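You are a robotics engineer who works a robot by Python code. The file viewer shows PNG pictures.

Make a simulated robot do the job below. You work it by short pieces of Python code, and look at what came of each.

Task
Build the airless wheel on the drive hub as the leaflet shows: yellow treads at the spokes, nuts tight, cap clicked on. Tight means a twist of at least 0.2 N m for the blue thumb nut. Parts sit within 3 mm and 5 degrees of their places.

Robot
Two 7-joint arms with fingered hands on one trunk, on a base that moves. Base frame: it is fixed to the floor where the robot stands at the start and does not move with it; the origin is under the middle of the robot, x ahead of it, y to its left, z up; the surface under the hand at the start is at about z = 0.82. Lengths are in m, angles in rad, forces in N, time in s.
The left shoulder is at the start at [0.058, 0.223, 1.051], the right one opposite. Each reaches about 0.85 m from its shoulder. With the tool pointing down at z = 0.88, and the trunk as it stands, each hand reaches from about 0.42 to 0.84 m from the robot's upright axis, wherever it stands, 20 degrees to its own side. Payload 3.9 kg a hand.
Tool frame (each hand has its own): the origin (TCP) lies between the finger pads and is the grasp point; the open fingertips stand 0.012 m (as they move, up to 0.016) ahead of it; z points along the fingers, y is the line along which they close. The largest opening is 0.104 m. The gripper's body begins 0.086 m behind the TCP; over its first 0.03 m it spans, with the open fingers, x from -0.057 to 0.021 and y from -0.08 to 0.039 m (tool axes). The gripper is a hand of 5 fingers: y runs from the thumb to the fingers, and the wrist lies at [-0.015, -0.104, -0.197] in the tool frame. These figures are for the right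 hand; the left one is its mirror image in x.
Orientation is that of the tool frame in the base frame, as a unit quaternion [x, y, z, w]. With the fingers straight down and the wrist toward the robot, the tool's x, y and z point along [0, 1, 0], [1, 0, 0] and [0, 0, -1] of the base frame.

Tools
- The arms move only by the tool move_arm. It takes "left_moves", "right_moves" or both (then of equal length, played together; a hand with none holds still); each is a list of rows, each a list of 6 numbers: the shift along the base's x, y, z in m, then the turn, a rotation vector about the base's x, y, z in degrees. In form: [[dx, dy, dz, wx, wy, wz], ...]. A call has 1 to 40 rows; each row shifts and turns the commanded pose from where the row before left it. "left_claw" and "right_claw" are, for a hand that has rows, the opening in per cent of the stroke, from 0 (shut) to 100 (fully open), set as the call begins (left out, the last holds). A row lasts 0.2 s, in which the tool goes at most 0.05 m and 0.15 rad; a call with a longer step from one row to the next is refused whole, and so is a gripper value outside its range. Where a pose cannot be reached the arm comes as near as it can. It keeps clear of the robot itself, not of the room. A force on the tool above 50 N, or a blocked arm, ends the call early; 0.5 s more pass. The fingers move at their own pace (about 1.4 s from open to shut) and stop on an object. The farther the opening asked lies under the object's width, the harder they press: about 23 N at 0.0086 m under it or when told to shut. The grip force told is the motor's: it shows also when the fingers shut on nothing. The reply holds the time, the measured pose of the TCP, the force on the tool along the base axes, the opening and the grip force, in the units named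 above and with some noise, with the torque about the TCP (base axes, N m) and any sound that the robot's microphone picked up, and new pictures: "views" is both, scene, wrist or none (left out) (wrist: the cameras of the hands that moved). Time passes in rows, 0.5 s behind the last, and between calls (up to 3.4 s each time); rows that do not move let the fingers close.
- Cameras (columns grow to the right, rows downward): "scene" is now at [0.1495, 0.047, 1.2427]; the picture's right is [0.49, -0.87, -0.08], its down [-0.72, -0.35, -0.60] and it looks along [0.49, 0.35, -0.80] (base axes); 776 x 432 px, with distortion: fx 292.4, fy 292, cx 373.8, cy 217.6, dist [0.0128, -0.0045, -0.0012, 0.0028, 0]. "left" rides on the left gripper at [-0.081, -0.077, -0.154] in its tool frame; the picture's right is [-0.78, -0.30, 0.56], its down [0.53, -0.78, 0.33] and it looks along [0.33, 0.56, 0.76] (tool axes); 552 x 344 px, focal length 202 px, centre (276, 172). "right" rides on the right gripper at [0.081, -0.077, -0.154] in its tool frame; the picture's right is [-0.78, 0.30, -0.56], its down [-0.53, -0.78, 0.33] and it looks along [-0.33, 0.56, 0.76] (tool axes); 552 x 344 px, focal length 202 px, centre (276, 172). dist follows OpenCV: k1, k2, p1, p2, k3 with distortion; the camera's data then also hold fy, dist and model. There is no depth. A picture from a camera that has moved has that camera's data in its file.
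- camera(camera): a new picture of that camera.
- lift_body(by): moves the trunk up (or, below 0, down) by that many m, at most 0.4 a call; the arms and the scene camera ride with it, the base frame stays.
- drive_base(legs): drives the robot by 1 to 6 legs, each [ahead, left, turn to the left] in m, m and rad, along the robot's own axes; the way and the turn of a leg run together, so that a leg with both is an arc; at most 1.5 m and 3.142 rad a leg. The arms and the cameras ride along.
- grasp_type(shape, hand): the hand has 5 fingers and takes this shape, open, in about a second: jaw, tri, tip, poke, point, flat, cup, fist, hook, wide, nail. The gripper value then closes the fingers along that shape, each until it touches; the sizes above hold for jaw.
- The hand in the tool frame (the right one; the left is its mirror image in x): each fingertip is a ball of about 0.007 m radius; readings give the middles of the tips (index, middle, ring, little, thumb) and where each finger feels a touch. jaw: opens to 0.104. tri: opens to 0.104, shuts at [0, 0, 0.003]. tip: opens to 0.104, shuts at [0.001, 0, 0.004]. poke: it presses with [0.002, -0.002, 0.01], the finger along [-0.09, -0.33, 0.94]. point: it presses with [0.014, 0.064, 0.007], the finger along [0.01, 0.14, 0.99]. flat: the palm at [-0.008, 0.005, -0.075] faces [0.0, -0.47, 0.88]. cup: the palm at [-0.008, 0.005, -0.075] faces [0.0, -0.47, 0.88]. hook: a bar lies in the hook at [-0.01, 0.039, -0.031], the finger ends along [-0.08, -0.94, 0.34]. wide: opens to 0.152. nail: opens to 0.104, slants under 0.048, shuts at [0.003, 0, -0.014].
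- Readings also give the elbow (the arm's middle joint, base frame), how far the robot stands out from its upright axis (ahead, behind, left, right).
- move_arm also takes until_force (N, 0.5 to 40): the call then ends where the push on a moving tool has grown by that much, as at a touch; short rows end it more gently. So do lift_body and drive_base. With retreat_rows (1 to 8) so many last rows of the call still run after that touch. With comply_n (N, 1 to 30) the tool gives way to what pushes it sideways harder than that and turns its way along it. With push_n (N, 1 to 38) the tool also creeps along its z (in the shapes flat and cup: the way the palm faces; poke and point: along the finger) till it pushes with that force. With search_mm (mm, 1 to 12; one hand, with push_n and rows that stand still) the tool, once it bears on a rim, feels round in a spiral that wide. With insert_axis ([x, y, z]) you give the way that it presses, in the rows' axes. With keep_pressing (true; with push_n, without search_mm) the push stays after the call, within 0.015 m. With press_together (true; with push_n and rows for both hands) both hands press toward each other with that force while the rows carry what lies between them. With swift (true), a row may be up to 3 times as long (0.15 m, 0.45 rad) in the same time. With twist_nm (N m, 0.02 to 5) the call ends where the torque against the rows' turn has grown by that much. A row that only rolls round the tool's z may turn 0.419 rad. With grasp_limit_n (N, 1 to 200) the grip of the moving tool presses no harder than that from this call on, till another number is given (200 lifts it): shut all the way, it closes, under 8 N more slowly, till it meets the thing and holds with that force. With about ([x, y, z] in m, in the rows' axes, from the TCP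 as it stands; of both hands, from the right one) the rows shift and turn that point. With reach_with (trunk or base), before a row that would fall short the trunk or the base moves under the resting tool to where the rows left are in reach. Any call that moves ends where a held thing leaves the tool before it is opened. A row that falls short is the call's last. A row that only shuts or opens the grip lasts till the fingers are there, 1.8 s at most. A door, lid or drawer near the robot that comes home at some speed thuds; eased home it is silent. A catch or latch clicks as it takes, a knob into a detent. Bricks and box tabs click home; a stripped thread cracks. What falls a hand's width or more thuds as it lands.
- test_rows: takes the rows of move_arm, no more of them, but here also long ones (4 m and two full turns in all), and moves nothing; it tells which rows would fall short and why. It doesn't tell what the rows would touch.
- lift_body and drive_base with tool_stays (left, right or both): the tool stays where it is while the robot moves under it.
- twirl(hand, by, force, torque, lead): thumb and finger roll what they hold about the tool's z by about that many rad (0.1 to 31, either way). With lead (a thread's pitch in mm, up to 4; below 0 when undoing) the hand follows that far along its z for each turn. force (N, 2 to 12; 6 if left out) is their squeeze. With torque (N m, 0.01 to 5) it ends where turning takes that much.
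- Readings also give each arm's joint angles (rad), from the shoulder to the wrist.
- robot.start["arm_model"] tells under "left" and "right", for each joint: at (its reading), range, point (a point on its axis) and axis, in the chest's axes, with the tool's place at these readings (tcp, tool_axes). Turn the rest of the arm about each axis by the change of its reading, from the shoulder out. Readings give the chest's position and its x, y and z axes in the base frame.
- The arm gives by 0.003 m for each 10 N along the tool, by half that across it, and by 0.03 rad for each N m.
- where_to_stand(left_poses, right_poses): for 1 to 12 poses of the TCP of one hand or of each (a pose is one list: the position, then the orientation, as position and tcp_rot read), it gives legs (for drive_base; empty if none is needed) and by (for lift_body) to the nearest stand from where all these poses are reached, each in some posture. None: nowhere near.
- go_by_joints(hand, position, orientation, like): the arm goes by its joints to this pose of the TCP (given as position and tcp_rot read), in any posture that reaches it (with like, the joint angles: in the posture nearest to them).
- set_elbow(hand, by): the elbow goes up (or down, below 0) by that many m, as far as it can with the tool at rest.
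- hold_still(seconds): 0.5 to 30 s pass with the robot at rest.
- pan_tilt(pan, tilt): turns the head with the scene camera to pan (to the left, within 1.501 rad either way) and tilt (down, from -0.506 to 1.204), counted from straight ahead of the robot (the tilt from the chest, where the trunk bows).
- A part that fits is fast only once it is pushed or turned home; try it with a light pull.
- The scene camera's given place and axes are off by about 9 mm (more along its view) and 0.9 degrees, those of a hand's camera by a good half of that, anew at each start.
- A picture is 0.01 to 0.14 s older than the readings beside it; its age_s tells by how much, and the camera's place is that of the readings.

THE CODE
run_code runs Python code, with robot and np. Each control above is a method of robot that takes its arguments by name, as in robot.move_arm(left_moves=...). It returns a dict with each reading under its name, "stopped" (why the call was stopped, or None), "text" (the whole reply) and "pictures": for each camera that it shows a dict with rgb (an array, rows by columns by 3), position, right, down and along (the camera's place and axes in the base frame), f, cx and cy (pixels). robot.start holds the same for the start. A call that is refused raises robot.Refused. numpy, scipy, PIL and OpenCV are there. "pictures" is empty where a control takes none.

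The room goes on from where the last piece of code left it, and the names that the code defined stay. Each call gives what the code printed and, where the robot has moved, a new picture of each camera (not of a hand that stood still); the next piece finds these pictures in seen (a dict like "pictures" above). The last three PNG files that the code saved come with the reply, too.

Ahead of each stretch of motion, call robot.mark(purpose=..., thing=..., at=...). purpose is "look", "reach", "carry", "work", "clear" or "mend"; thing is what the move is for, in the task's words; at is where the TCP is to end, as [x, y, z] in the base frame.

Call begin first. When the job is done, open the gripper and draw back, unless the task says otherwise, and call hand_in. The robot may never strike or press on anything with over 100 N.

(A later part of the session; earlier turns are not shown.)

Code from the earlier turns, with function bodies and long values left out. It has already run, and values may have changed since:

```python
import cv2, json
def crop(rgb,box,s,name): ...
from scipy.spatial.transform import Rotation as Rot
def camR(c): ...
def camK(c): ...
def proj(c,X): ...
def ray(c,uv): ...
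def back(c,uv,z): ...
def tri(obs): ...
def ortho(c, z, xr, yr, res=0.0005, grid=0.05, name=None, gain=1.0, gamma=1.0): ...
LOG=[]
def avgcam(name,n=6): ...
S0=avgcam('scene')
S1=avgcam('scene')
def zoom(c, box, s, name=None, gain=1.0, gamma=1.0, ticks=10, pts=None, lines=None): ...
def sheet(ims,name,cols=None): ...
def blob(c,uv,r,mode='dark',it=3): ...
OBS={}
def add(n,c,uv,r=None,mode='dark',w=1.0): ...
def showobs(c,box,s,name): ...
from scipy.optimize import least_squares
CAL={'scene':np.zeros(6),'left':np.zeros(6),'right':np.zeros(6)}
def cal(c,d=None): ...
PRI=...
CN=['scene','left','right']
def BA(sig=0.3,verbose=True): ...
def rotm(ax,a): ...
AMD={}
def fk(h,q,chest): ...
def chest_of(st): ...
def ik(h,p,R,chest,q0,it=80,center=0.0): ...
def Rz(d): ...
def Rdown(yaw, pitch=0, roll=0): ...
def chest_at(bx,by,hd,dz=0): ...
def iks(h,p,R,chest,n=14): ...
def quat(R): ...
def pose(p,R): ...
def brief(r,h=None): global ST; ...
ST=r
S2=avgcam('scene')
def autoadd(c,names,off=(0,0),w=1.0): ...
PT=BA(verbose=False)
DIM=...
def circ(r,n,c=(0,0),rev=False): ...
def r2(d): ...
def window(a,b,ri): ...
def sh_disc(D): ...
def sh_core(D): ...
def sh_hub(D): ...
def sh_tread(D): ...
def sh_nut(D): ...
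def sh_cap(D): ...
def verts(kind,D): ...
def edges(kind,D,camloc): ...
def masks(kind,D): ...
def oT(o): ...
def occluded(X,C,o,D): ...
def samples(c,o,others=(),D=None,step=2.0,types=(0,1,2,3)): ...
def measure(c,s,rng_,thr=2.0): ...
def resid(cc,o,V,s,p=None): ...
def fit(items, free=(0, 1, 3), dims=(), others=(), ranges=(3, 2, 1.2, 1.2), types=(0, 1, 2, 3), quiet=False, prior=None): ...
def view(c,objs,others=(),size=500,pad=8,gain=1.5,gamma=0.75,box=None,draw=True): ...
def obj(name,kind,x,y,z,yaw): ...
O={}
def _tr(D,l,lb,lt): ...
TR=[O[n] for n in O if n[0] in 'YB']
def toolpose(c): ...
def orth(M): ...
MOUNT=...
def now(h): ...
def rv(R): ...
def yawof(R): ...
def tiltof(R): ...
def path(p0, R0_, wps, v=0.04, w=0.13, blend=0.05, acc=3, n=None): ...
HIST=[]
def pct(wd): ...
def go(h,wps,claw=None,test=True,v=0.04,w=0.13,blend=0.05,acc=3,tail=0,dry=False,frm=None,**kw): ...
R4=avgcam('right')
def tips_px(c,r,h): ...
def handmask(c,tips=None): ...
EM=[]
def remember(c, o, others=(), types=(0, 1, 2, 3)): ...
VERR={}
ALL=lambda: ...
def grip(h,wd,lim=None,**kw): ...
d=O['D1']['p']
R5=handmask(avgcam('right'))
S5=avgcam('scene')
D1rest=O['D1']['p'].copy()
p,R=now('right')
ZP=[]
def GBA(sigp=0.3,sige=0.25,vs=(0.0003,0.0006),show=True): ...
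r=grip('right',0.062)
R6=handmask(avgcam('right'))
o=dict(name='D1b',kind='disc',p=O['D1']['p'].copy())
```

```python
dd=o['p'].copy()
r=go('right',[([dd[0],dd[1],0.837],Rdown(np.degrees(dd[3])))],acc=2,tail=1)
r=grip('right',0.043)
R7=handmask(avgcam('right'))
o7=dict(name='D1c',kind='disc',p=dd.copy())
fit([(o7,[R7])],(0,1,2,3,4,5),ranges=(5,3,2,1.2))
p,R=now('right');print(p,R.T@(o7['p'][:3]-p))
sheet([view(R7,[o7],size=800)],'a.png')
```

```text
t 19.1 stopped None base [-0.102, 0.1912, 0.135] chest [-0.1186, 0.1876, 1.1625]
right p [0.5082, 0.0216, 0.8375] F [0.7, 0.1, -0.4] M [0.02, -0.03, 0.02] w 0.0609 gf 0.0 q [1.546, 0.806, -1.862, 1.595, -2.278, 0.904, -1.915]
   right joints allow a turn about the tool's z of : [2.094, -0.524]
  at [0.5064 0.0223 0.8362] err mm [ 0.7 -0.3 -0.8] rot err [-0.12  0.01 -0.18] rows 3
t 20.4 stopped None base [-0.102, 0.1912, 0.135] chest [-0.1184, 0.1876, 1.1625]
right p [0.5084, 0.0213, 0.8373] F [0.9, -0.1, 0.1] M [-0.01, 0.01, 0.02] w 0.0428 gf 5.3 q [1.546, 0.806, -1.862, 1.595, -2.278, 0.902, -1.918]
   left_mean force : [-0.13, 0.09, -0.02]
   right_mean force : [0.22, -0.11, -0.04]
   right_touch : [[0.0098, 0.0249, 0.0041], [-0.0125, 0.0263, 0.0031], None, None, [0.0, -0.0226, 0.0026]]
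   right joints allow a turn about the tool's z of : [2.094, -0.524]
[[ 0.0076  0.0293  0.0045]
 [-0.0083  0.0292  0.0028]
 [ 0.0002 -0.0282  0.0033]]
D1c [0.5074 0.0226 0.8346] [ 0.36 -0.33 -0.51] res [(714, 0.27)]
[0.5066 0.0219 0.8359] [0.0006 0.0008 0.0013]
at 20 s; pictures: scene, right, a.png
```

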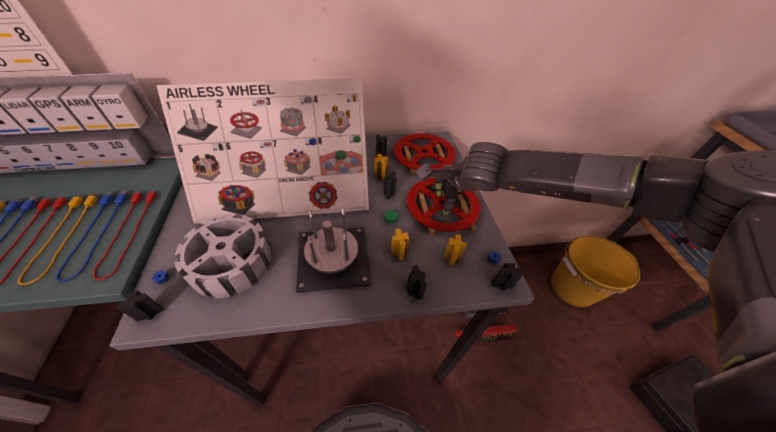

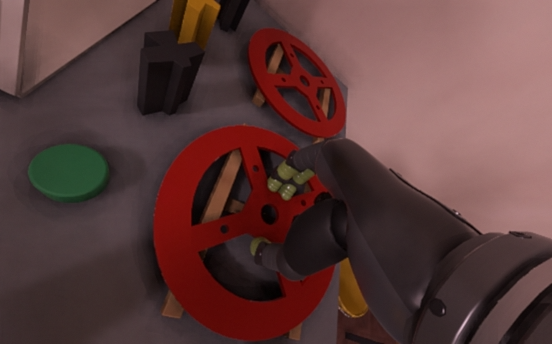

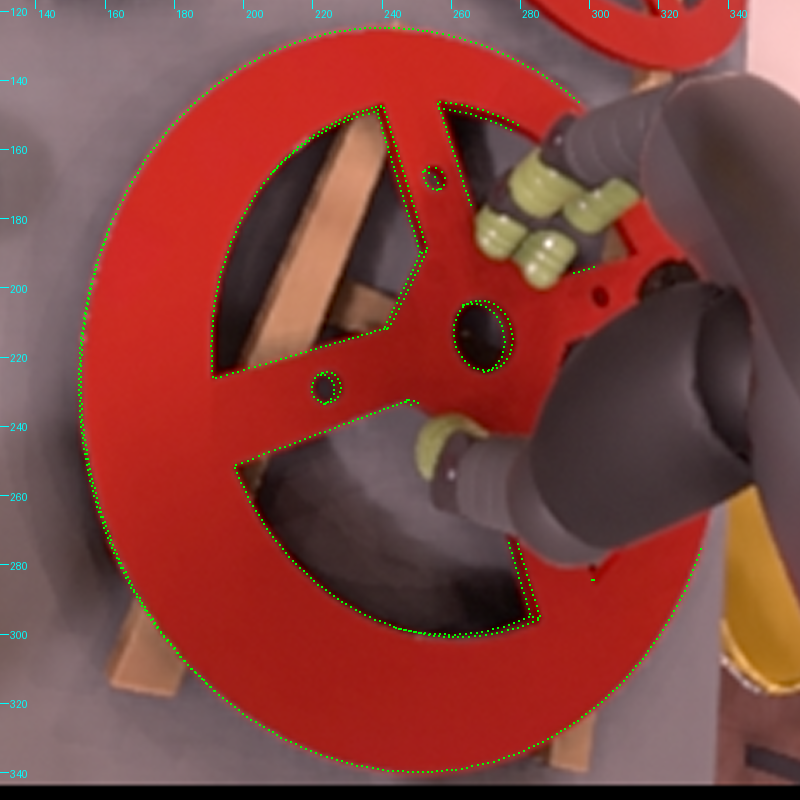

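```python
def T_of(o): t,R=oT(o);return t,R
def inhand(o,c):
    p,R=toolpose(c);t,Ro=oT(o);return R.T@(t-p),R.T@Ro
def setpose(o,t,Ro):
    z=Ro[:,2];ax=np.cross([0,0,1],z);s=np.linalg.norm(ax);rvv=ax/s*np.arctan2(s,z[2]) if s>1e-9 else np.zeros(3)
    Ry=Rot.from_rotvec(rvv).as_matrix().T@Ro
    o['p']=np.r_[t,np.arctan2(Ry[1,0],Ry[0,0]),rvv[:2]];return o
def held(o,rel,c):
    p,R=toolpose(c);return setpose(o,p+R@rel[0],R@rel[1])
def tool_for(rel,t,yaw):
    R=Rz(yaw)@rel[1].T;return np.array(t,float)-R@rel[0],R
rel=inhand(o7,R7)
H=O['hub']['p']
robot.mark(purpose='carry',thing='first red disc',at=[H[0],H[1],0.92])
p,R=now('right')
pt,Rt=tool_for(rel,[H[0],H[1],0.9585],np.degrees(H[3]))
r=go('right',[(p+[0,0,0.075],R),([0.42,0.16,0.995],Rt),(pt+[0,0,0.02],Rt),(pt,Rt)],claw=0.0397,grasp_limit_n=9,v=0.03,blend=0.04,tail=2)
R8=handmask(avgcam('right'));S8=avgcam('scene');L8=handmask(avgcam('left'))
Dh=held(dict(name='Dh',kind='disc'),rel,R8)
fit([(Dh,[R8])],(0,1,2,3,4,5),ranges=(4,3,2,1.2))
print(inhand(Dh,R8)[0])
sheet([view(R8,[Dh,O['hub']],size=800),view(S8,[Dh,O['hub']],size=800)],'a.png')
```

```text
t 24.4 stopped None base [-0.102, 0.1911, 0.135] chest [-0.117, 0.1889, 1.1629]
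right p [0.341, 0.2837, 0.96] F [-0.2, -0.8, -1.4] M [0.0, -0.03, 0.0] w 0.0422 gf 6.8 q [1.785, 0.258, -1.754, 1.894, -2.105, 1.421, -1.464]
   left_mean force : [-0.01, -0.48, 0.19]
   right_mean force : [0.05, -0.18, -1.95]
   right_touch : [[0.0113, 0.0246, 0.0041], [-0.0118, 0.0254, 0.0035], None, None, [0.0017, -0.0249, 0.0028]]
   right joints allow a turn about the tool's z of : [5.236, -1.047]
  at [0.3405 0.2829 0.9589] err mm [-0.5  0.5 -0.9] rot err [-0.06 -0.01  0.04] rows 19
Dh [0.3402 0.284  0.9561] [ 6.81 -0.03 -0.73] res [(692, 0.3)]
[ 0.0012 -0.0001  0.0028]
at 24 s; pictures: scene, right, a.png
```

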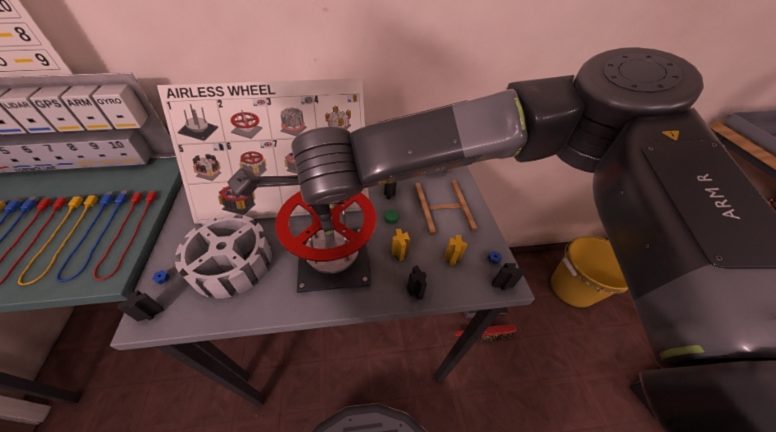

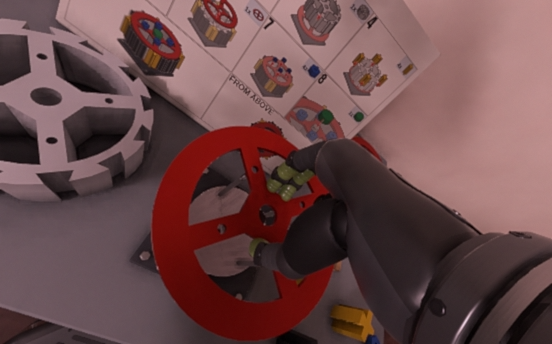

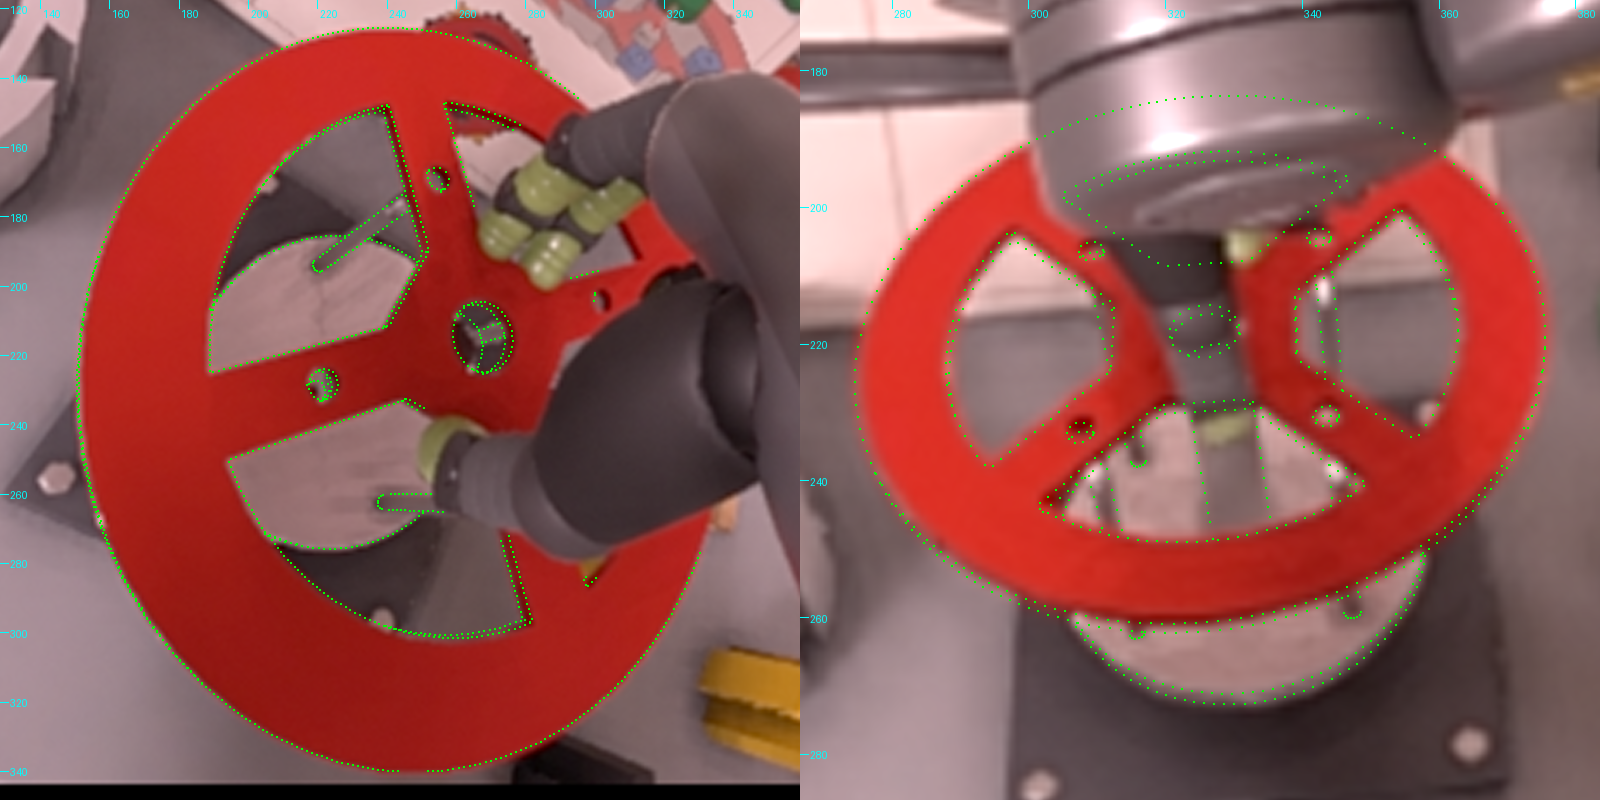

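```python
def cal(c,d=None):
    d=(CAL[c['name']]+c.get('dv',0)) if d is None else d
    R=camR(c); o=dict(c)
    o['position']=c['position']+R.T@d[:3]
    R2=Rot.from_rotvec(d[3:]).as_matrix().T@R
    o['right'],o['down'],o['along']=R2
    return o
def register(c,objs,others=(),ranges=(2.5,1.5,1.0),sp=0.001,sr=0.002,quiet=False):
    c['dv']=np.zeros(6);oth=list(objs)+[x for x in others if not any(x is y for y in objs)]
    for rg in ranges:
        M=[(o,verts(o['kind'],DIM),measure(c,samples(c,o,oth,types=(0,2) if o['kind']=='hub' else (0,1,2,3)),rg)) for o in objs]
        def f(x):
            cc=cal(c,CAL[c['name']]+x)
            return np.concatenate([resid(cc,o,V,s)*min(1,np.sqrt(60/max(1,(s['g']>0.3).sum())))/0.25 for o,V,s in M]+[x[:3]/sp,x[3:]/sr])
        c['dv']=least_squares(f,c['dv'],loss='soft_l1',f_scale=1.0,x_scale=0.001).x
    if not quiet:
        cc=cal(c);print('reg',c['name'],'shift(base) mm',np.round(camR(c).T@c['dv'][:3]*1000,1),'rot',np.round(np.degrees(camR(c).T@c['dv'][3:]),2),[(o['name'],int((s['g']>0.3).sum()),round(float(np.median(np.abs(resid(cc,o,V,s)[s['g']>0.3]))),2)) for o,V,s in M if (s['g']>0.3).any()])
def polymask(c,*polys):
    m=np.zeros(c['rgb'].shape[:2],np.uint8) if 'mask' not in c else c['mask'].astype(np.uint8)
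    for p in polys:cv2.fillPoly(m,[np.array(p,np.int32)],1)
    c['mask']=m>0
def diff(o,t): return np.round((o['p'][:3]-t[:3])*1000,1),np.round(np.degrees(o['p'][3]-t[3]),2),np.round(np.degrees(o['p'][4:]),2)
polymask(S8,[(298,170),(362,170),(362,196),(345,206),(336,210),(334,238),(318,238),(318,222),(308,206),(298,198)])
register(R8,[O['hub'],O['core']],[Dh]);register(S8,[O['hub'],O['core'],O['Y1'],O['B1']],[Dh]);register(L8,[O['hub'],O['core']],[Dh])
for cs in([R8],[S8],[L8],[R8,S8]):
    t=dict(Dh);t['p']=Dh['p'].copy();fit([(t,cs)],(0,1,2,3,4,5) if cs[0] is R8 else (0,1,3),ranges=(2,1.2,1),quiet=True);print(diff(t,H))
print(ST['right_position'],now('right')[0])
sheet([view(L8,[Dh,O['hub']],size=800),view(R8,[O['core']],size=800)],'a.png')
```

```text
reg right shift(base) mm [ 1.7 -0.7  0.9] rot [-0.03  0.13  0.01] [('hub', 129, 0.17), ('core', 1021, 0.19)]
reg scene shift(base) mm [0.3 0.1 0.3] rot [-0.04  0.01  0.02] [('hub', 76, 0.14), ('core', 723, 0.1), ('Y1', 90, 0.19), ('B1', 76, 0.12)]
reg left shift(base) mm [ 1.5 -0.8  0.2] rot [-0.13 -0.05  0.03] [('hub', 82, 0.19), ('core', 489, 0.1)]
(array([-0.2,  0.2, 98.3]), np.float64(-1.39), array([-0.13, -0.72]))
(array([ 0.5,  0.7, 97.5]), np.float64(-1.64), array([-0.03, -0.73]))
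(array([-0.3,  0.1, 97.5]), np.float64(-1.39), array([-0.03, -0.73]))
(array([-0.2,  0.3, 98.4]), np.float64(-1.5), array([-0.06, -0.37]))
[0.341, 0.2837, 0.96] [0.3405 0.2829 0.9589]
at 24 s; pictures: a.png
```

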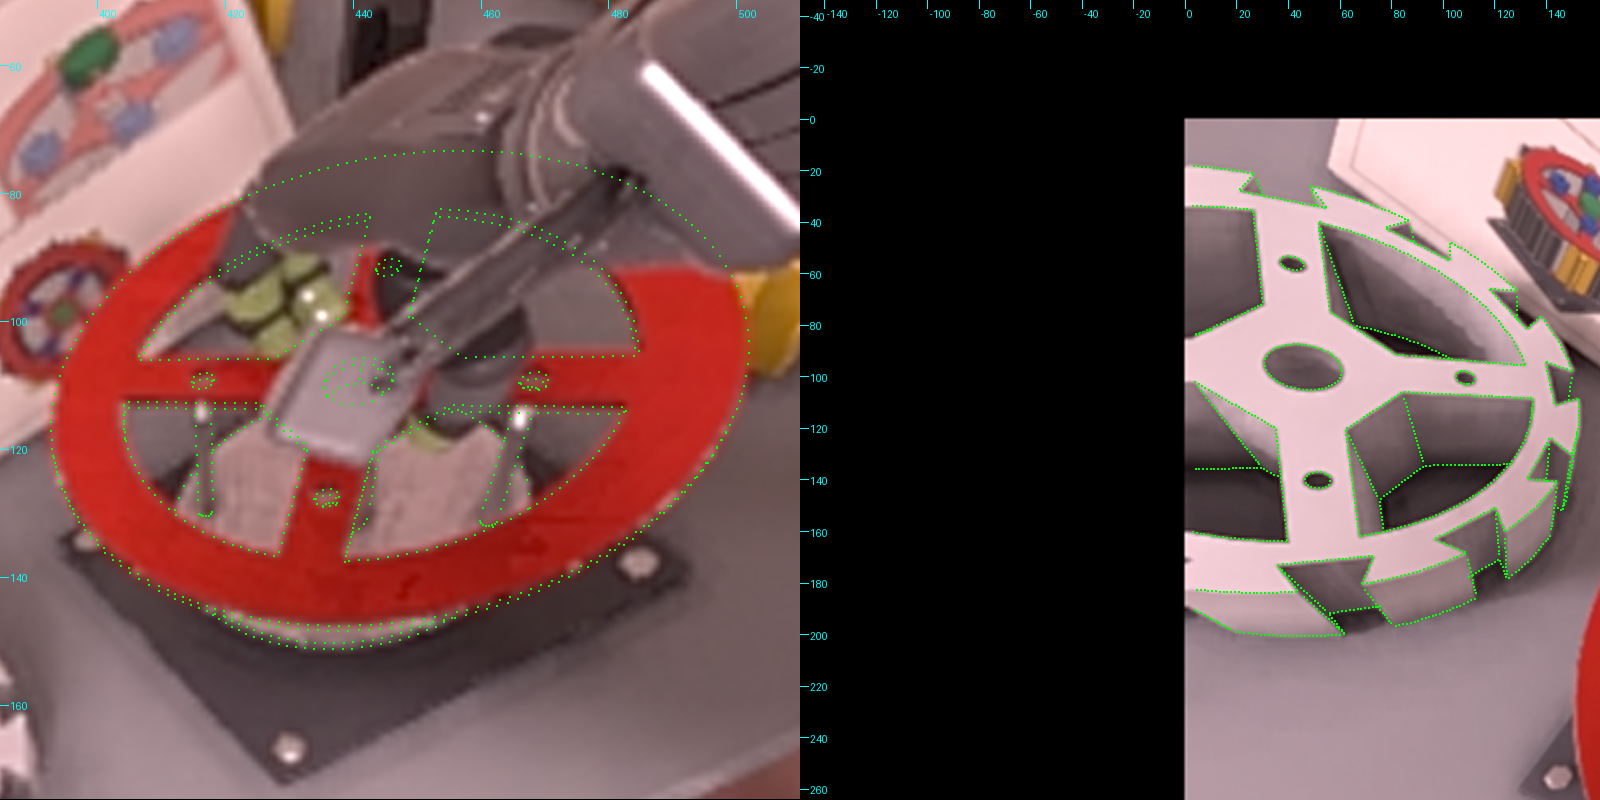

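```python
def rows_(h,rows,claw=None,**kw):
    a={h+'_moves':[[float(x) for x in r_] for r_ in rows]};a.update(kw)
    if claw is not None:a[h+'_claw']=pct(claw)
    r=robot.move_arm(**a);brief(r,h);p,R=now(h);HIST.append((h,r,p,R));print('  at',p,'yaw',round(yawof(R),2),'tilt',np.round(tiltof(R),2));return r
r=rows_('right',[[0.0002,-0.0002,-0.002,0,0.4,1.45],[0,0,-0.003,0,0,0]]+[[0,0,-0.002,0,0,0]]*7+[[0,0,-0.0048,0,0,0]]*6,until_force=2.5)
R9=handmask(avgcam('right'));S9=avgcam('scene')
rel=inhand(Dh,R8);Dh=held(dict(name='Dh',kind='disc'),rel,R9)
register(R9,[O['hub'],O['core']],[Dh])
fit([(Dh,[R9])],(0,1,2,3,4,5),ranges=(4,3,2,1.2),others=[O['hub']]);print(diff(Dh,H))
sheet([view(R9,[Dh,O['hub']],size=800),view(S9,[Dh,O['hub']],size=800,draw=False)],'a.png')
```

```text
t 27.8 stopped None base [-0.102, 0.1912, 0.135] chest [-0.117, 0.1889, 1.1629]
right p [0.3429, 0.2819, 0.9129] F [0.5, -0.5, -2.7] M [0.01, 0.0, -0.01] w 0.0434 gf 9.0 q [1.705, 0.255, -1.819, 1.878, -2.201, 1.361, -1.447]
   right_touch : [[0.0112, 0.0245, 0.004], [-0.0122, 0.0256, 0.0043], None, None, [0.0013, -0.0242, 0.0034]]
   right joints allow a turn about the tool's z of : [5.236, -1.047]
  at [0.3429 0.2818 0.9129] yaw 11.65 tilt [-0.28  1.02]
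reg right shift(base) mm [-0.2 -0.8  1.3] rot [0.09 0.05 0.12] [('hub', 199, 0.28), ('core', 979, 0.23)]
Dh [0.3427 0.2826 0.9116] [8.11 0.07 0.55] res [(661, 0.25)]
(array([ 1. , -0.5, 53. ]), np.float64(-0.12), array([0.07, 0.55]))
at 28 s; pictures: scene, right, a.png
```

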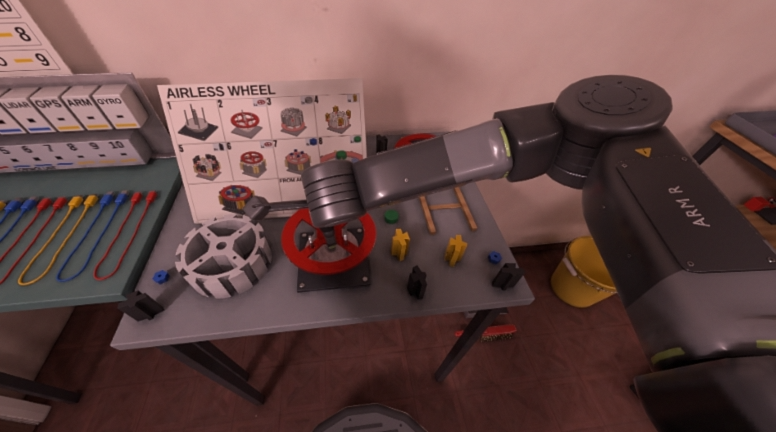

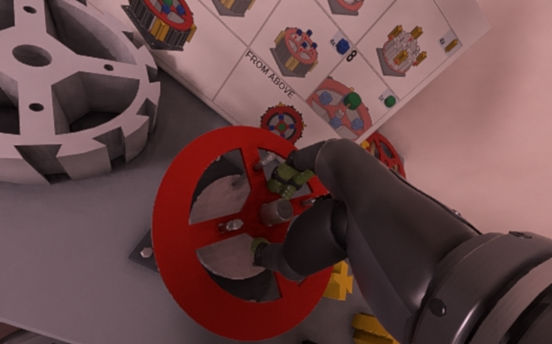

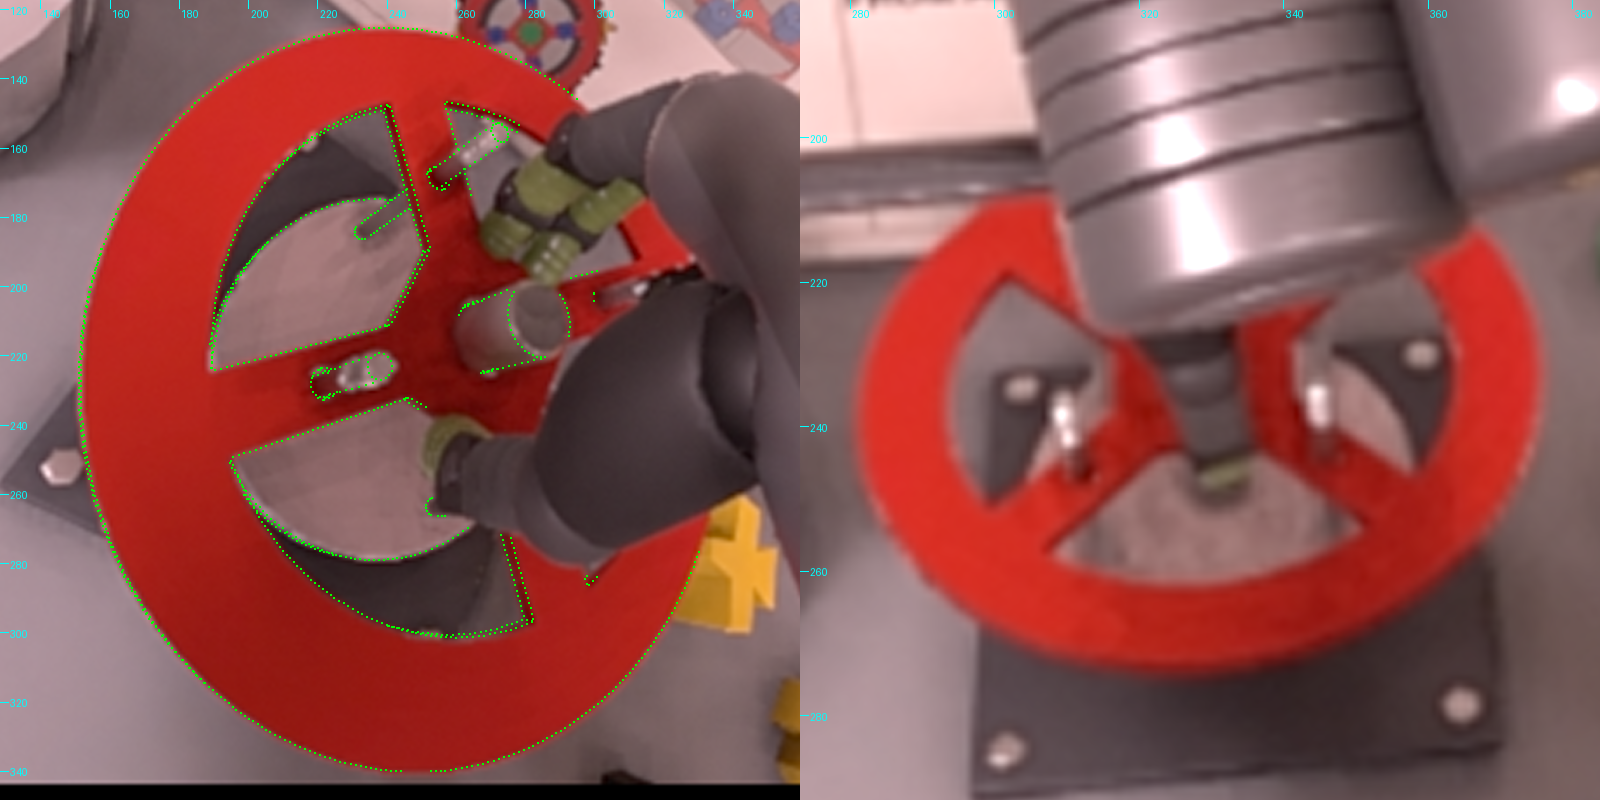

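```python
robot.mark(purpose='clear',thing='first red disc',at=[0.342,0.283,0.913])
r=grip('right',0.060)
R10=handmask(avgcam('right'));S10=avgcam('scene')
Dh=obj('DB','disc',H[0],H[1],H[2]+0.004,8.2)
register(R10,[O['core']],[Dh])
fit([(Dh,[R10])],(0,1,2,3,4,5),ranges=(4,3,2,1.2),others=[O['hub']]);print(diff(Dh,H))
sheet([view(R10,[Dh,O['hub']],size=800),view(S10,[Dh,O['hub']],size=800)],'a.png')
```

```text
t 29.4 stopped None base [-0.1021, 0.1912, 0.135] chest [-0.1181, 0.1888, 1.1648]
right p [0.3388, 0.2833, 0.9136] F [-4.6, -0.3, 0.5] M [0.02, -0.17, -0.17] w 0.0589 gf 0.1 q [1.705, 0.25, -1.819, 1.881, -2.203, 1.367, -1.438]
   left_mean force : [-0.04, 0.0, 0.0]
   right_mean force : [-1.04, 0.13, -0.6]
   right_touch : [None, None, [-0.0326, 0.0305, -0.0317], None, None]
   right joints allow a turn about the tool's z of : [5.236, -1.047]
[[ 0.0081  0.0359  0.0045]
 [-0.0087  0.0375  0.0039]
 [-0.0002 -0.0385  0.0025]]
reg right shift(base) mm [ 1.2 -0.2 -0.3] rot [ 0.02  0.05 -0.  ] [('core', 989, 0.2)]
DB [0.3422 0.283  0.8639] [ 8.14 -0.6  -0.88] res [(607, 0.24)]
(array([ 0.5, -0.1,  5.3]), np.float64(-0.08), array([-0.6 , -0.88]))
at 29 s; pictures: scene, right, a.png
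```

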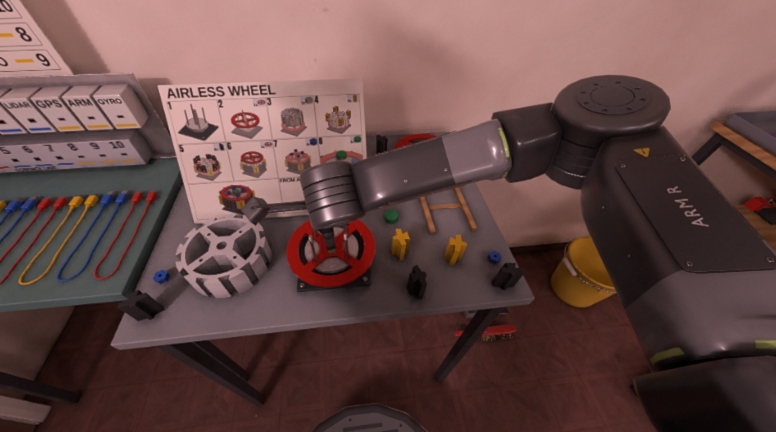

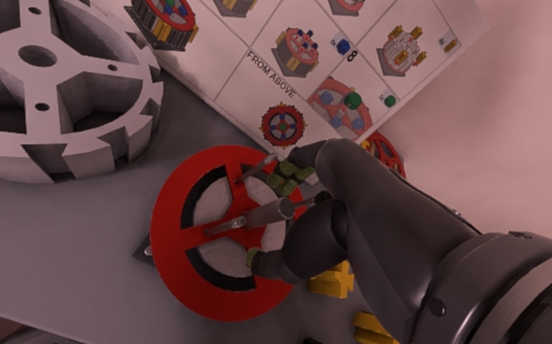

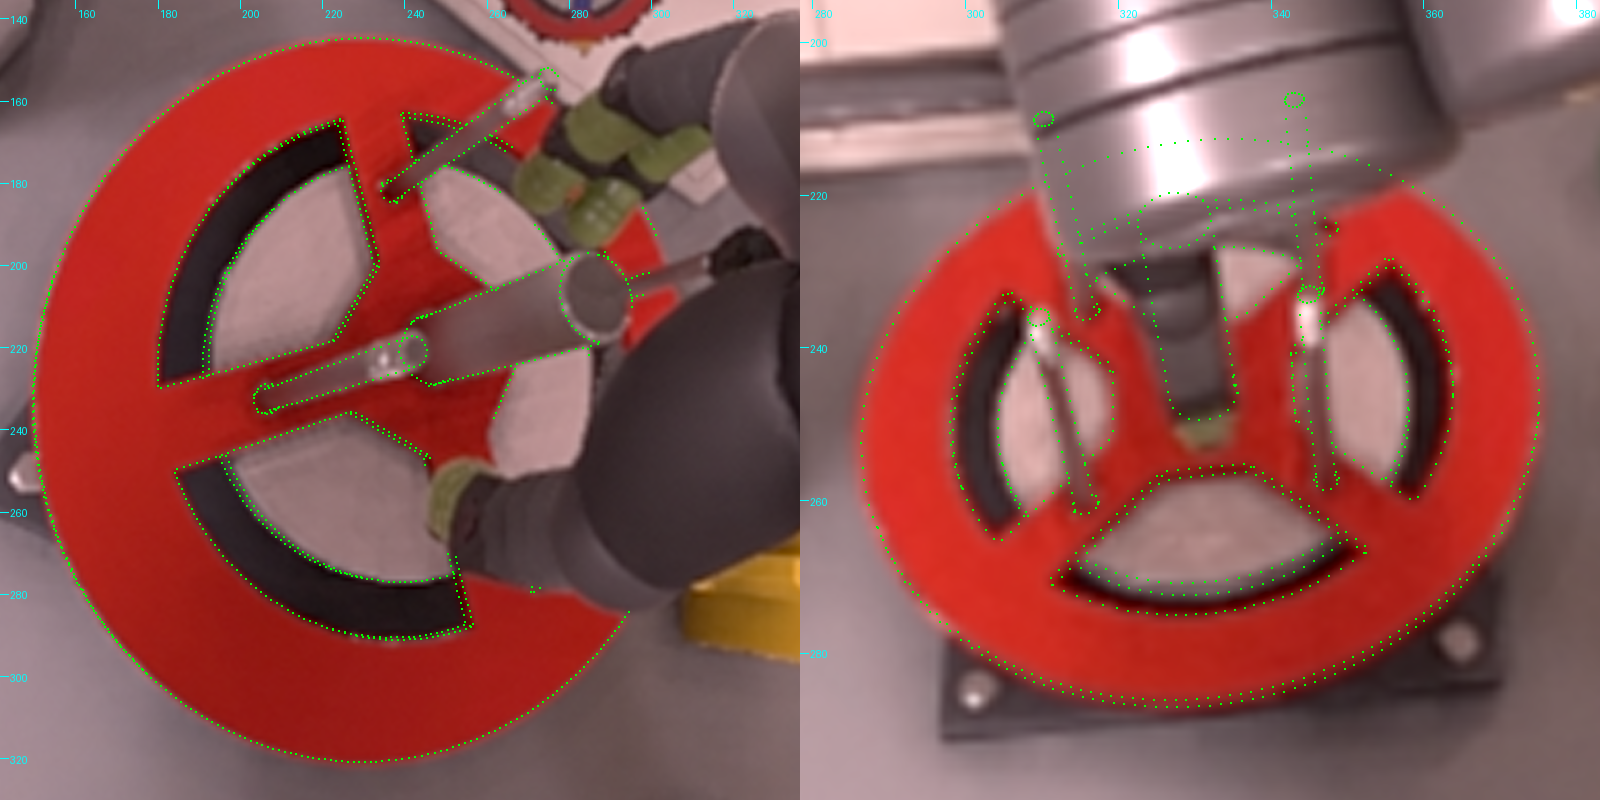

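```python
O['DB']['p'][:]=[H[0],H[1],H[2]+0.004,H[3],0,0]
LF=np.array([PT[n] for n in('lBR','lTR','lTL','lBL')]);print(LF)
c=cal(S2)
print('table corners',[back(c,uv,0.819) for uv in((450,131),(535,296),(109.5,343))],back(cal(S0),(577.5,114),0.819),back(cal(S0),(441,96),0.819))
print('stand corner',tri([(cal(S0),(427.8,126.5)),(cal(R4),(180.3,32.8)),(cal(S1),(714,272))]))
def hit_leaf(a,b):
    n=np.cross(LF[1]-LF[0],LF[3]-LF[0]);t=((LF[0]-a)@n)/((b-a)@n)
    if not 0<t<1:return False
    q=a+t*(b-a)-LF[0];u=np.linalg.lstsq(np.c_[LF[1]-LF[0],LF[3]-LF[0]],q,rcond=None)[0];return (-0.02<u[0]<1.02)and(-0.02<u[1]<1.02)
def fakecam(h,p,R):
    m=MOUNT[h];Rc=m[1]@R.T;return dict(position=p+R@m[0],right=Rc[0],down=Rc[1],along=Rc[2],f=202.,cx=276.,cy=172.,name=h)
G=np.array([[x-0.144*(y-0.25),y,0.83] for x in(0.68,0.73,0.78) for y in np.arange(0.3,0.72,0.06)]+[[0.56,0.69,0.83],[0.5,0.68,0.83]])
ch=chest_of(ST);q0=np.array(ST['right_joint angles']);res=[]
for x in(0.62,0.66,0.70):
 for y in(0.06,0.12):
  for z in(0.97,1.03,1.09):
   for yaw in(40,55,70,85):
    for pit in(0,20,40):
     for rol in(-30,0,30):
        p=np.array([x,y,z]);R=Rdown(yaw,pit,rol);fc=fakecam('right',p,R);u=proj(fc,G)
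        ok=(u[:,0]>8)&(u[:,0]<544)&(u[:,1]>8)&(u[:,1]<336);ui=np.clip(u.round().astype(int),0,[551,343]);ok&=~R10['mask'][ui[:,1],ui[:,0]]
        if ok.mean()<0.85:continue
        ok&=~np.array([hit_leaf(fc['position'],g) for g in G])
        if ok.mean()>=0.85:
            q,e=ik('right',p,R,ch,q0,40,0.1)
            if e<1e-3:res.append((ok.mean(),x,y,z,yaw,pit,rol,np.round(q,2),np.round(fc['position'],2)))
print(Rdown(0,30)[:,2],Rdown(0,0,30)[:,2],len(res))
for a in sorted(res,key=lambda a:(-a[0],a[4]+abs(a[5])+abs(a[6])))[:15]:print(a)
```

```text
[[0.4868 0.2084 0.823 ]
 [0.6328 0.2304 1.0836]
 [0.5742 0.6441 1.0825]
 [0.4272 0.625  0.8208]]
table corners [array([ 0.8458, -0.0478,  0.819 ]), array([ 0.2627, -0.1315,  0.819 ]), array([0.149 , 0.6565, 0.819 ])] [ 0.8521 -0.0467  0.819 ] [0.8058 0.256  0.819 ]
stand corner (array([0.6774, 0.2356, 0.8205]), [array([0.3, 0.5]), array([-0.2, -0.1]), array([-0. , -0.7])])
[ 0.5    0.    -0.866] [ 0.     0.5   -0.866] 1
(np.float64(0.8695652173913043), 0.66, 0.06, 0.97, 85, 40, -30, array([ 1.51,  0.46, -2.11,  0.41, -2.61, -1.02, -2.24]), array([ 0.5 , -0.05,  0.99]))
at 29 s; pictures: none, as the robot has not moved
```

```python
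def go2(L,Rr,lclaw=None,rclaw=None,tail=0,dry=False,v=0.04,w=0.13,blend=0.05,acc=3,**kw):
    pl,Rl=now('left');pr,R_r=now('right')
    a,_=path(pl,Rl,L,v,w,blend,acc);b,_=path(pr,R_r,Rr,v,w,blend,acc);n=max(len(a),len(b))+tail
    a+=[[0.]*6]*(n-len(a));b+=[[0.]*6]*(n-len(b))
    t=robot.test_rows(left_moves=a,right_moves=b)['text']
    if dry:print(n,t);return
    if 'short' in t or 'in reach' not in t:print(t);raise RuntimeError('rows fall short')
    k=dict(left_moves=a,right_moves=b);k.update(kw)
    if lclaw is not None:k['left_claw']=pct(lclaw)
    if rclaw is not None:k['right_claw']=pct(rclaw)
    r=robot.move_arm(**k);brief(r)
    for h,W in(('left',L),('right',Rr)):
        p,R=now(h);HIST.append((h,r,p,R));print('  ',h,'err mm',np.round((p-W[-1][0])*1000,1),'rot',np.round(np.degrees(rv(R@W[-1][1].T)),2))
    return r
C=O['core']['p'];p,R=now('right')
WL=[([C[0]-0.02,C[1],1.02],Rdown(8.2)),([C[0],C[1],0.915],Rdown(8.2))]
WR=[(p+[-0.002,0,0.085],R),([0.36,0.0,1.0],Rdown(14))]
go2(WL,WR,dry=True)
robot.mark(purpose='reach',thing='white wheel core',at=[C[0],C[1],0.874])
r=robot.grasp_type(shape='tri',hand='left');ST=r
r=go2(WL,WR,lclaw=0.064,tail=1)
print(np.array(r['left_fingertips']))
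L11=handmask(avgcam('left'));S11=avgcam('scene');R11=handmask(avgcam('right'))
sheet([view(L11,[O['core']],size=800),view(L11,[O['DB'],O['hub']],size=800)],'a.png')
```

```text
13 every row is in reach
left fingertips at the last pose, as now bent (base frame): [[0.385, 0.504, 0.912], [0.383, 0.521, 0.911], [0.382, 0.538, 0.915], [0.377, 0.553, 0.934], [0.268, 0.494, 0.913]]
right fingertips at the last pose, as now bent (base frame): [[0.395, 0.016, 0.994], [0.4, 0.0, 0.994], [0.361, -0.027, 1.055], [0.362, -0.038, 1.061], [0.325, -0.01, 0.995]]
t 34.0 stopped None base [-0.102, 0.1912, 0.135] chest [-0.116, 0.1863, 1.16]
left p [0.3268, 0.5002, 0.9146] F [0.0, 0.4, -1.0] M [0.02, 0.0, -0.03] w 0.0642 gf 0.1 q [-0.813, 2.337, 0.489, 2.122, 0.883, -0.716, 1.611]
right p [0.3651, -0.0018, 0.9965] F [-0.4, 0.3, 0.2] M [-0.02, 0.05, -0.01] w 0.059 gf 0.0 q [1.908, 1.222, -1.765, 2.224, -1.974, 1.175, -2.152]
   left joints allow a turn about the tool's z of : [0.524, -1.222]
   right joints allow a turn about the tool's z of : [5.585, -0.524]
   left err mm [ 1.1 -1.5  1.6] rot [ 0.3  -0.01 -0.35]
   right err mm [ 2.4 -2.4 -2.3] rot [0.06 0.11 0.45]
[[-0.009   0.039   0.0043]
 [ 0.0091  0.0388  0.004 ]
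 [ 0.0258 -0.0064 -0.0551]
 [ 0.0359 -0.0075 -0.0623]
 [-0.0002 -0.0403  0.003 ]]
at 34 s; pictures: scene, right, left, a.png
```

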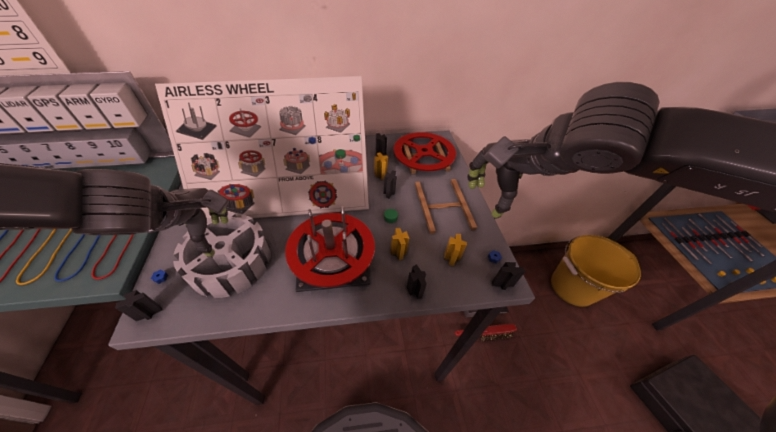

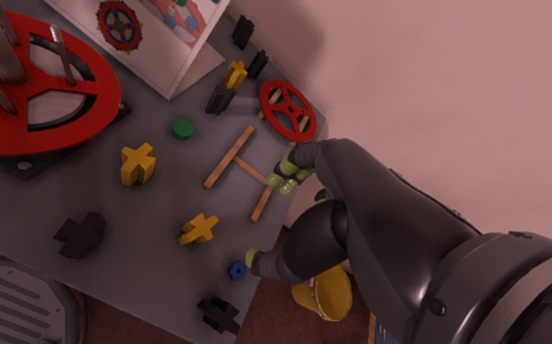

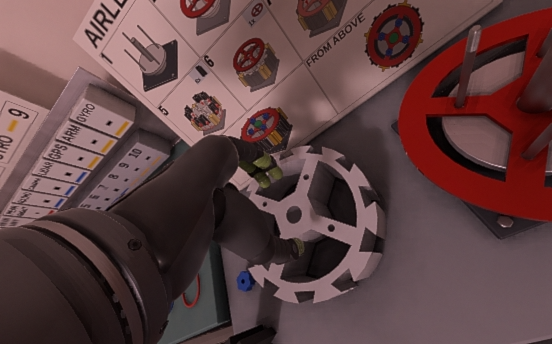

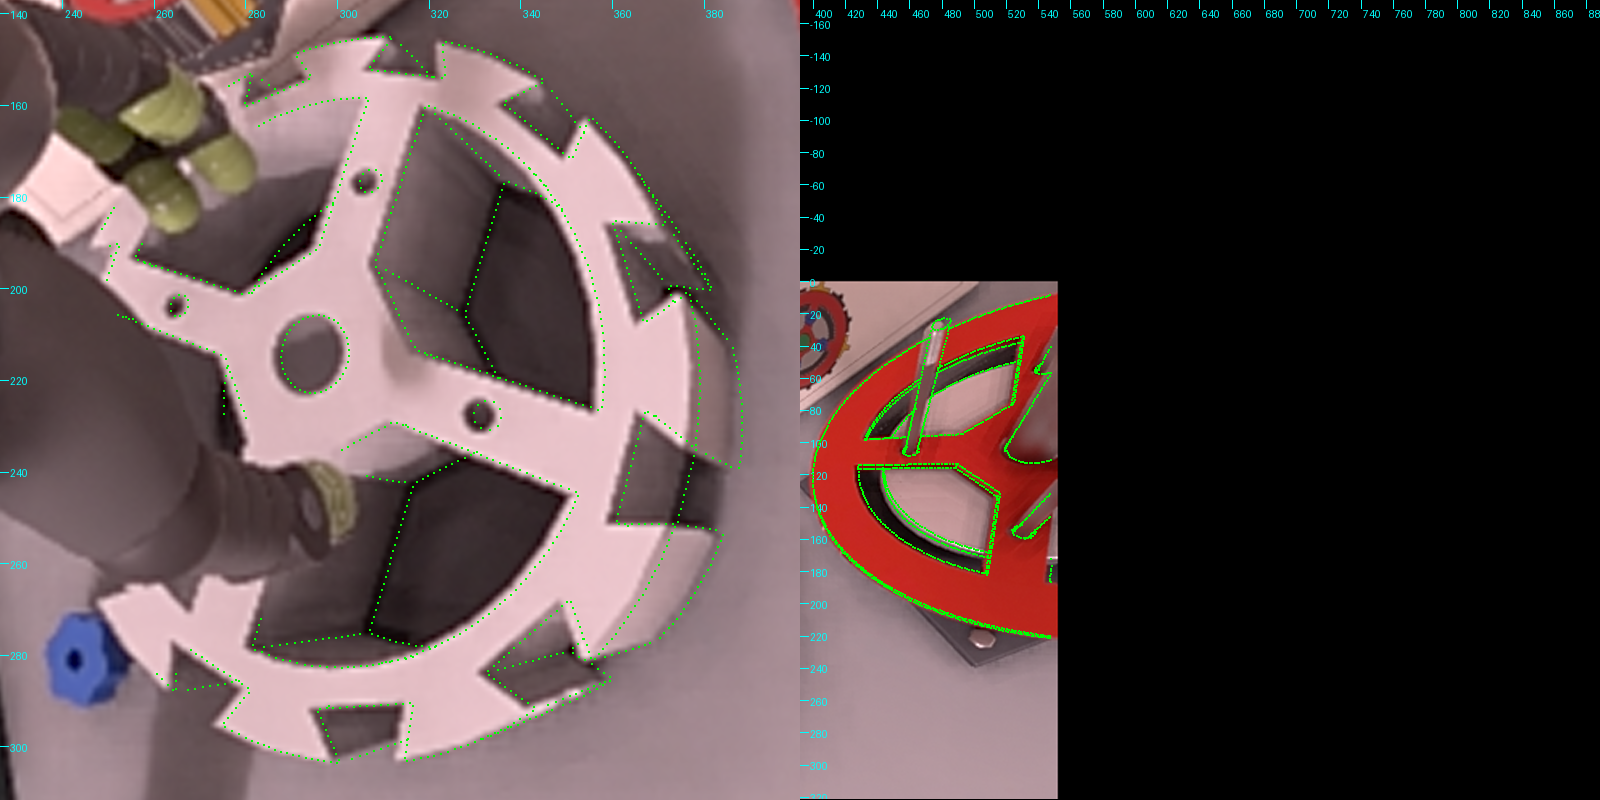

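```python
def rem(c,o,others=(),types=None):
    dv=c.pop('dv',None);t=types or((0,2) if o['kind']=='hub' else (0,1,2,3));d=remember(c,o,others,t)
    if dv is not None:c['dv']=dv
    return d
DhR8=held(dict(name='x',kind='disc'),rel,R8)
rem(L11,O['core']);rem(L11,O['DB'],[O['hub']]);rem(L11,O['hub'],[O['DB']])
rem(R8,O['core']);rem(R8,O['hub'],[DhR8]);rem(R10,O['core']);rem(R10,O['DB'],[O['hub']]);rem(R10,O['hub'],[O['DB']])
for n in('Y1','Y2','B1','B2'):rem(R11,O[n],TR)
for c in(S0,S2):rem(c,O['B2'])
rem(R11,O['DB'],[O['hub']]);rem(S11,O['DB'],[O['hub']]);rem(S11,O['Y1']);rem(S11,O['Y2']);rem(S11,O['B1']);rem(S11,O['D2'])
fit([(O['core'],[L11,R8,R10])],(),['cR','cri','ca','cb','ch','cs','cf','cm','cw'],ranges=(1.5,1,1),quiet=True) if False else None
GBA(vs=(0.0007,0.001),show=['hub','core','DB','Y1','Y2','B1','B2'])
register(L11,[O['core'],O['DB']],[O['hub']])
C=O['core']['p'];H=O['hub']['p']
T=go('left',[([C[0],C[1],0.874],Rdown(8.2)),([C[0],C[1]-0.01,1.02],Rdown(8.2)),([H[0],H[1],1.02],Rdown(8.2)),([H[0],H[1],0.918],Rdown(8.2))],dry=True,blend=0.02)
```

```text
scene [ -0.22   3.84 -11.2 ] [-0.79  0.42 -0.4 ] sd [0.8 0.9 0.7]
left [ -1.69   1.87 -10.37] [0.03 0.31 0.07] sd [0.9 0.9 0.8]
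right [ 5.29 -2.64  2.24] [0.42 0.24 0.28] sd [0.8 0.8 0.7]
hub [0.3414 0.283  0.8588] 8.46 sd [0.8 0.8 0.7]
core [0.3257 0.5019 0.8793] 8.15 sd [0.9 0.8 0.7]
Y1 [0.3611 0.1378 0.8793] 103.86 sd [0.8 0.8 0.7]
Y2 [0.3499 0.0213 0.8795] -102.53 sd [0.8 0.8 0.7]
B1 [0.2711 0.1064 0.8791] -70.07 sd [0.8 0.8 0.7]
DB [0.3417 0.2831 0.8636] 8.14 sd [0.8 0.8 0.7]
B2 [ 0.2885 -0.0732  0.8791] 179.78 sd [0.9 0.8 0.8]
view offsets mm {10: [0.1, -0.1, 0.0], 16: [0.7, -0.2, -0.1], 21: [-0.8, -0.1, 0.5], 23: [0.9, -0.0, -0.4], 24: [0.0, -0.2, -0.0], 25: [1.1, -0.4, 1.0]}
reg left shift(base) mm [ 0.2 -0.9 -0.1] rot [-0.07  0.16  0.03] [('core', 870, 0.14), ('DB', 737, 0.23)]
15 left hand would fall short: row 11, 12, 13, 14, 15 (row 11: joint 1, 2 at its end (1 is at the shoulder); short by 0.03 m and 0.0 rad; another posture of the arm reaches the last pose; with reach_with the robot looks for a place from which the rows are in reach)
left fingertips at the last pose, as now bent (base frame): [[0.381, 0.28, 0.911], [0.378, 0.298, 0.911], [0.331, 0.307, 0.97], [0.328, 0.318, 0.977], [0.301, 0.278, 0.912]]
at 34 s; pictures: scene
```

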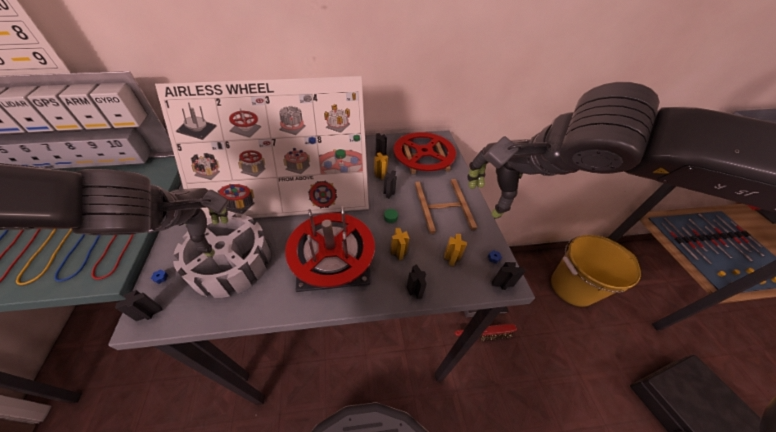

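```python
def selfmotion(h,q,chest,sgn,n=200,step=0.05,lim=True):
    p,R,_,_=fk(h,q,chest);q=np.array(q,float);out=[q.copy()];last=None;m=AMD[h]
    for i in range(n):
        P_,R_,pts,axs=fk(h,q,chest);J=np.vstack([np.cross(axs,P_-pts).T,0.25*axs.T])
        nv=np.linalg.svd(J)[2][-1]
        if last is None: nv=nv*np.sign(np.cross(axs[:3],pts[3]-pts[:3])[:,2]@nv[:3])*sgn
        elif nv@last<0:nv=-nv
        last=nv;e=np.r_[p-P_,0.25*rv(R@R_.T)];q=q+step*nv+np.linalg.pinv(J)@e
        if lim and((q<m['rng'][:,0]).any() or (q>m['rng'][:,1]).any()):break
        out.append(q.copy())
    return np.array(out)
ch=chest_of(ST);qL=np.array(ST['left_joint angles'])
for sg in(-1,1):
    Q=selfmotion('left',qL,ch,sg)
    for q in list(Q[::10])+[Q[-1]]:print(sg,np.round(q,2),np.round(fk('left',q,ch)[2][3],2))
for p in([C[0],C[1],0.915],[H[0],H[1],1.02],[H[0],H[1],0.918]):
    print(p)
    for q in iks('left',p,Rdown(8.2),ch,25):print('  ',np.round(q,2),np.round(fk('left',q,ch)[2][3],2))
```

```text
-1 [-0.81  2.34  0.49  2.12  0.88 -0.72  1.61] [0.05 0.66 1.3 ]
-1 [-1.02  2.16  0.8   2.12  0.91 -0.9   1.41] [0.03 0.7  1.24]
-1 [-1.13  2.11  0.93  2.12  0.91 -0.96  1.35] [0.03 0.7  1.22]
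1 [-0.81  2.34  0.49  2.12  0.88 -0.72  1.61] [0.05 0.66 1.3 ]
1 [-0.7   2.56  0.26  2.12  0.76 -0.53  1.9 ] [0.07 0.61 1.35]
1 [-0.7   2.56  0.26  2.12  0.76 -0.53  1.9 ] [0.07 0.61 1.35]
[np.float64(0.3256823372081048), np.float64(0.5018992029552212), 0.915]
   [ 1.23  1.11 -1.26  2.12 -2.3   1.27 -2.08] [0.   0.71 1.1 ]
   [ 0.96  1.05 -0.94  2.12  0.8  -1.38  0.95] [0.   0.7  1.06]
   [ 0.56  0.69 -0.34  2.12  0.58 -1.68  0.59] [0.   0.63 0.94]
   [ 0.61 -0.37  0.43  2.12  2.83  1.86  2.57] [0.08 0.33 0.91]
   [-0.85  2.27  0.56  2.12  0.9  -0.76  1.55] [0.04 0.68 1.28]
   [-0.82  2.31  0.51  2.12 -2.25  0.73 -1.55] [0.04 0.67 1.29]
[np.float64(0.34144535839717666), np.float64(0.28304435788203475), 1.02]
   [ 1.97  0.45 -1.75  2.02 -1.95  1.42 -1.51] [0.16 0.57 1.26]
   [ 1.63  0.45 -1.39  2.02  1.01 -1.71  1.48] [0.18 0.58 1.17]
[np.float64(0.34144535839717666), np.float64(0.28304435788203475), 0.918]
   [ 1.15  0.4  -1.21  2.02  0.58 -1.78  1.31] [0.15 0.56 1.03]
   [ 0.66  0.04 -0.65  2.02  0.01 -1.97  0.66] [0.09 0.44 0.9 ]
   [ 1.76  0.42 -1.86  2.02 -2.22  1.36 -1.4 ] [0.18 0.57 1.2 ]
at 34 s; pictures: none, as the robot has not moved
```

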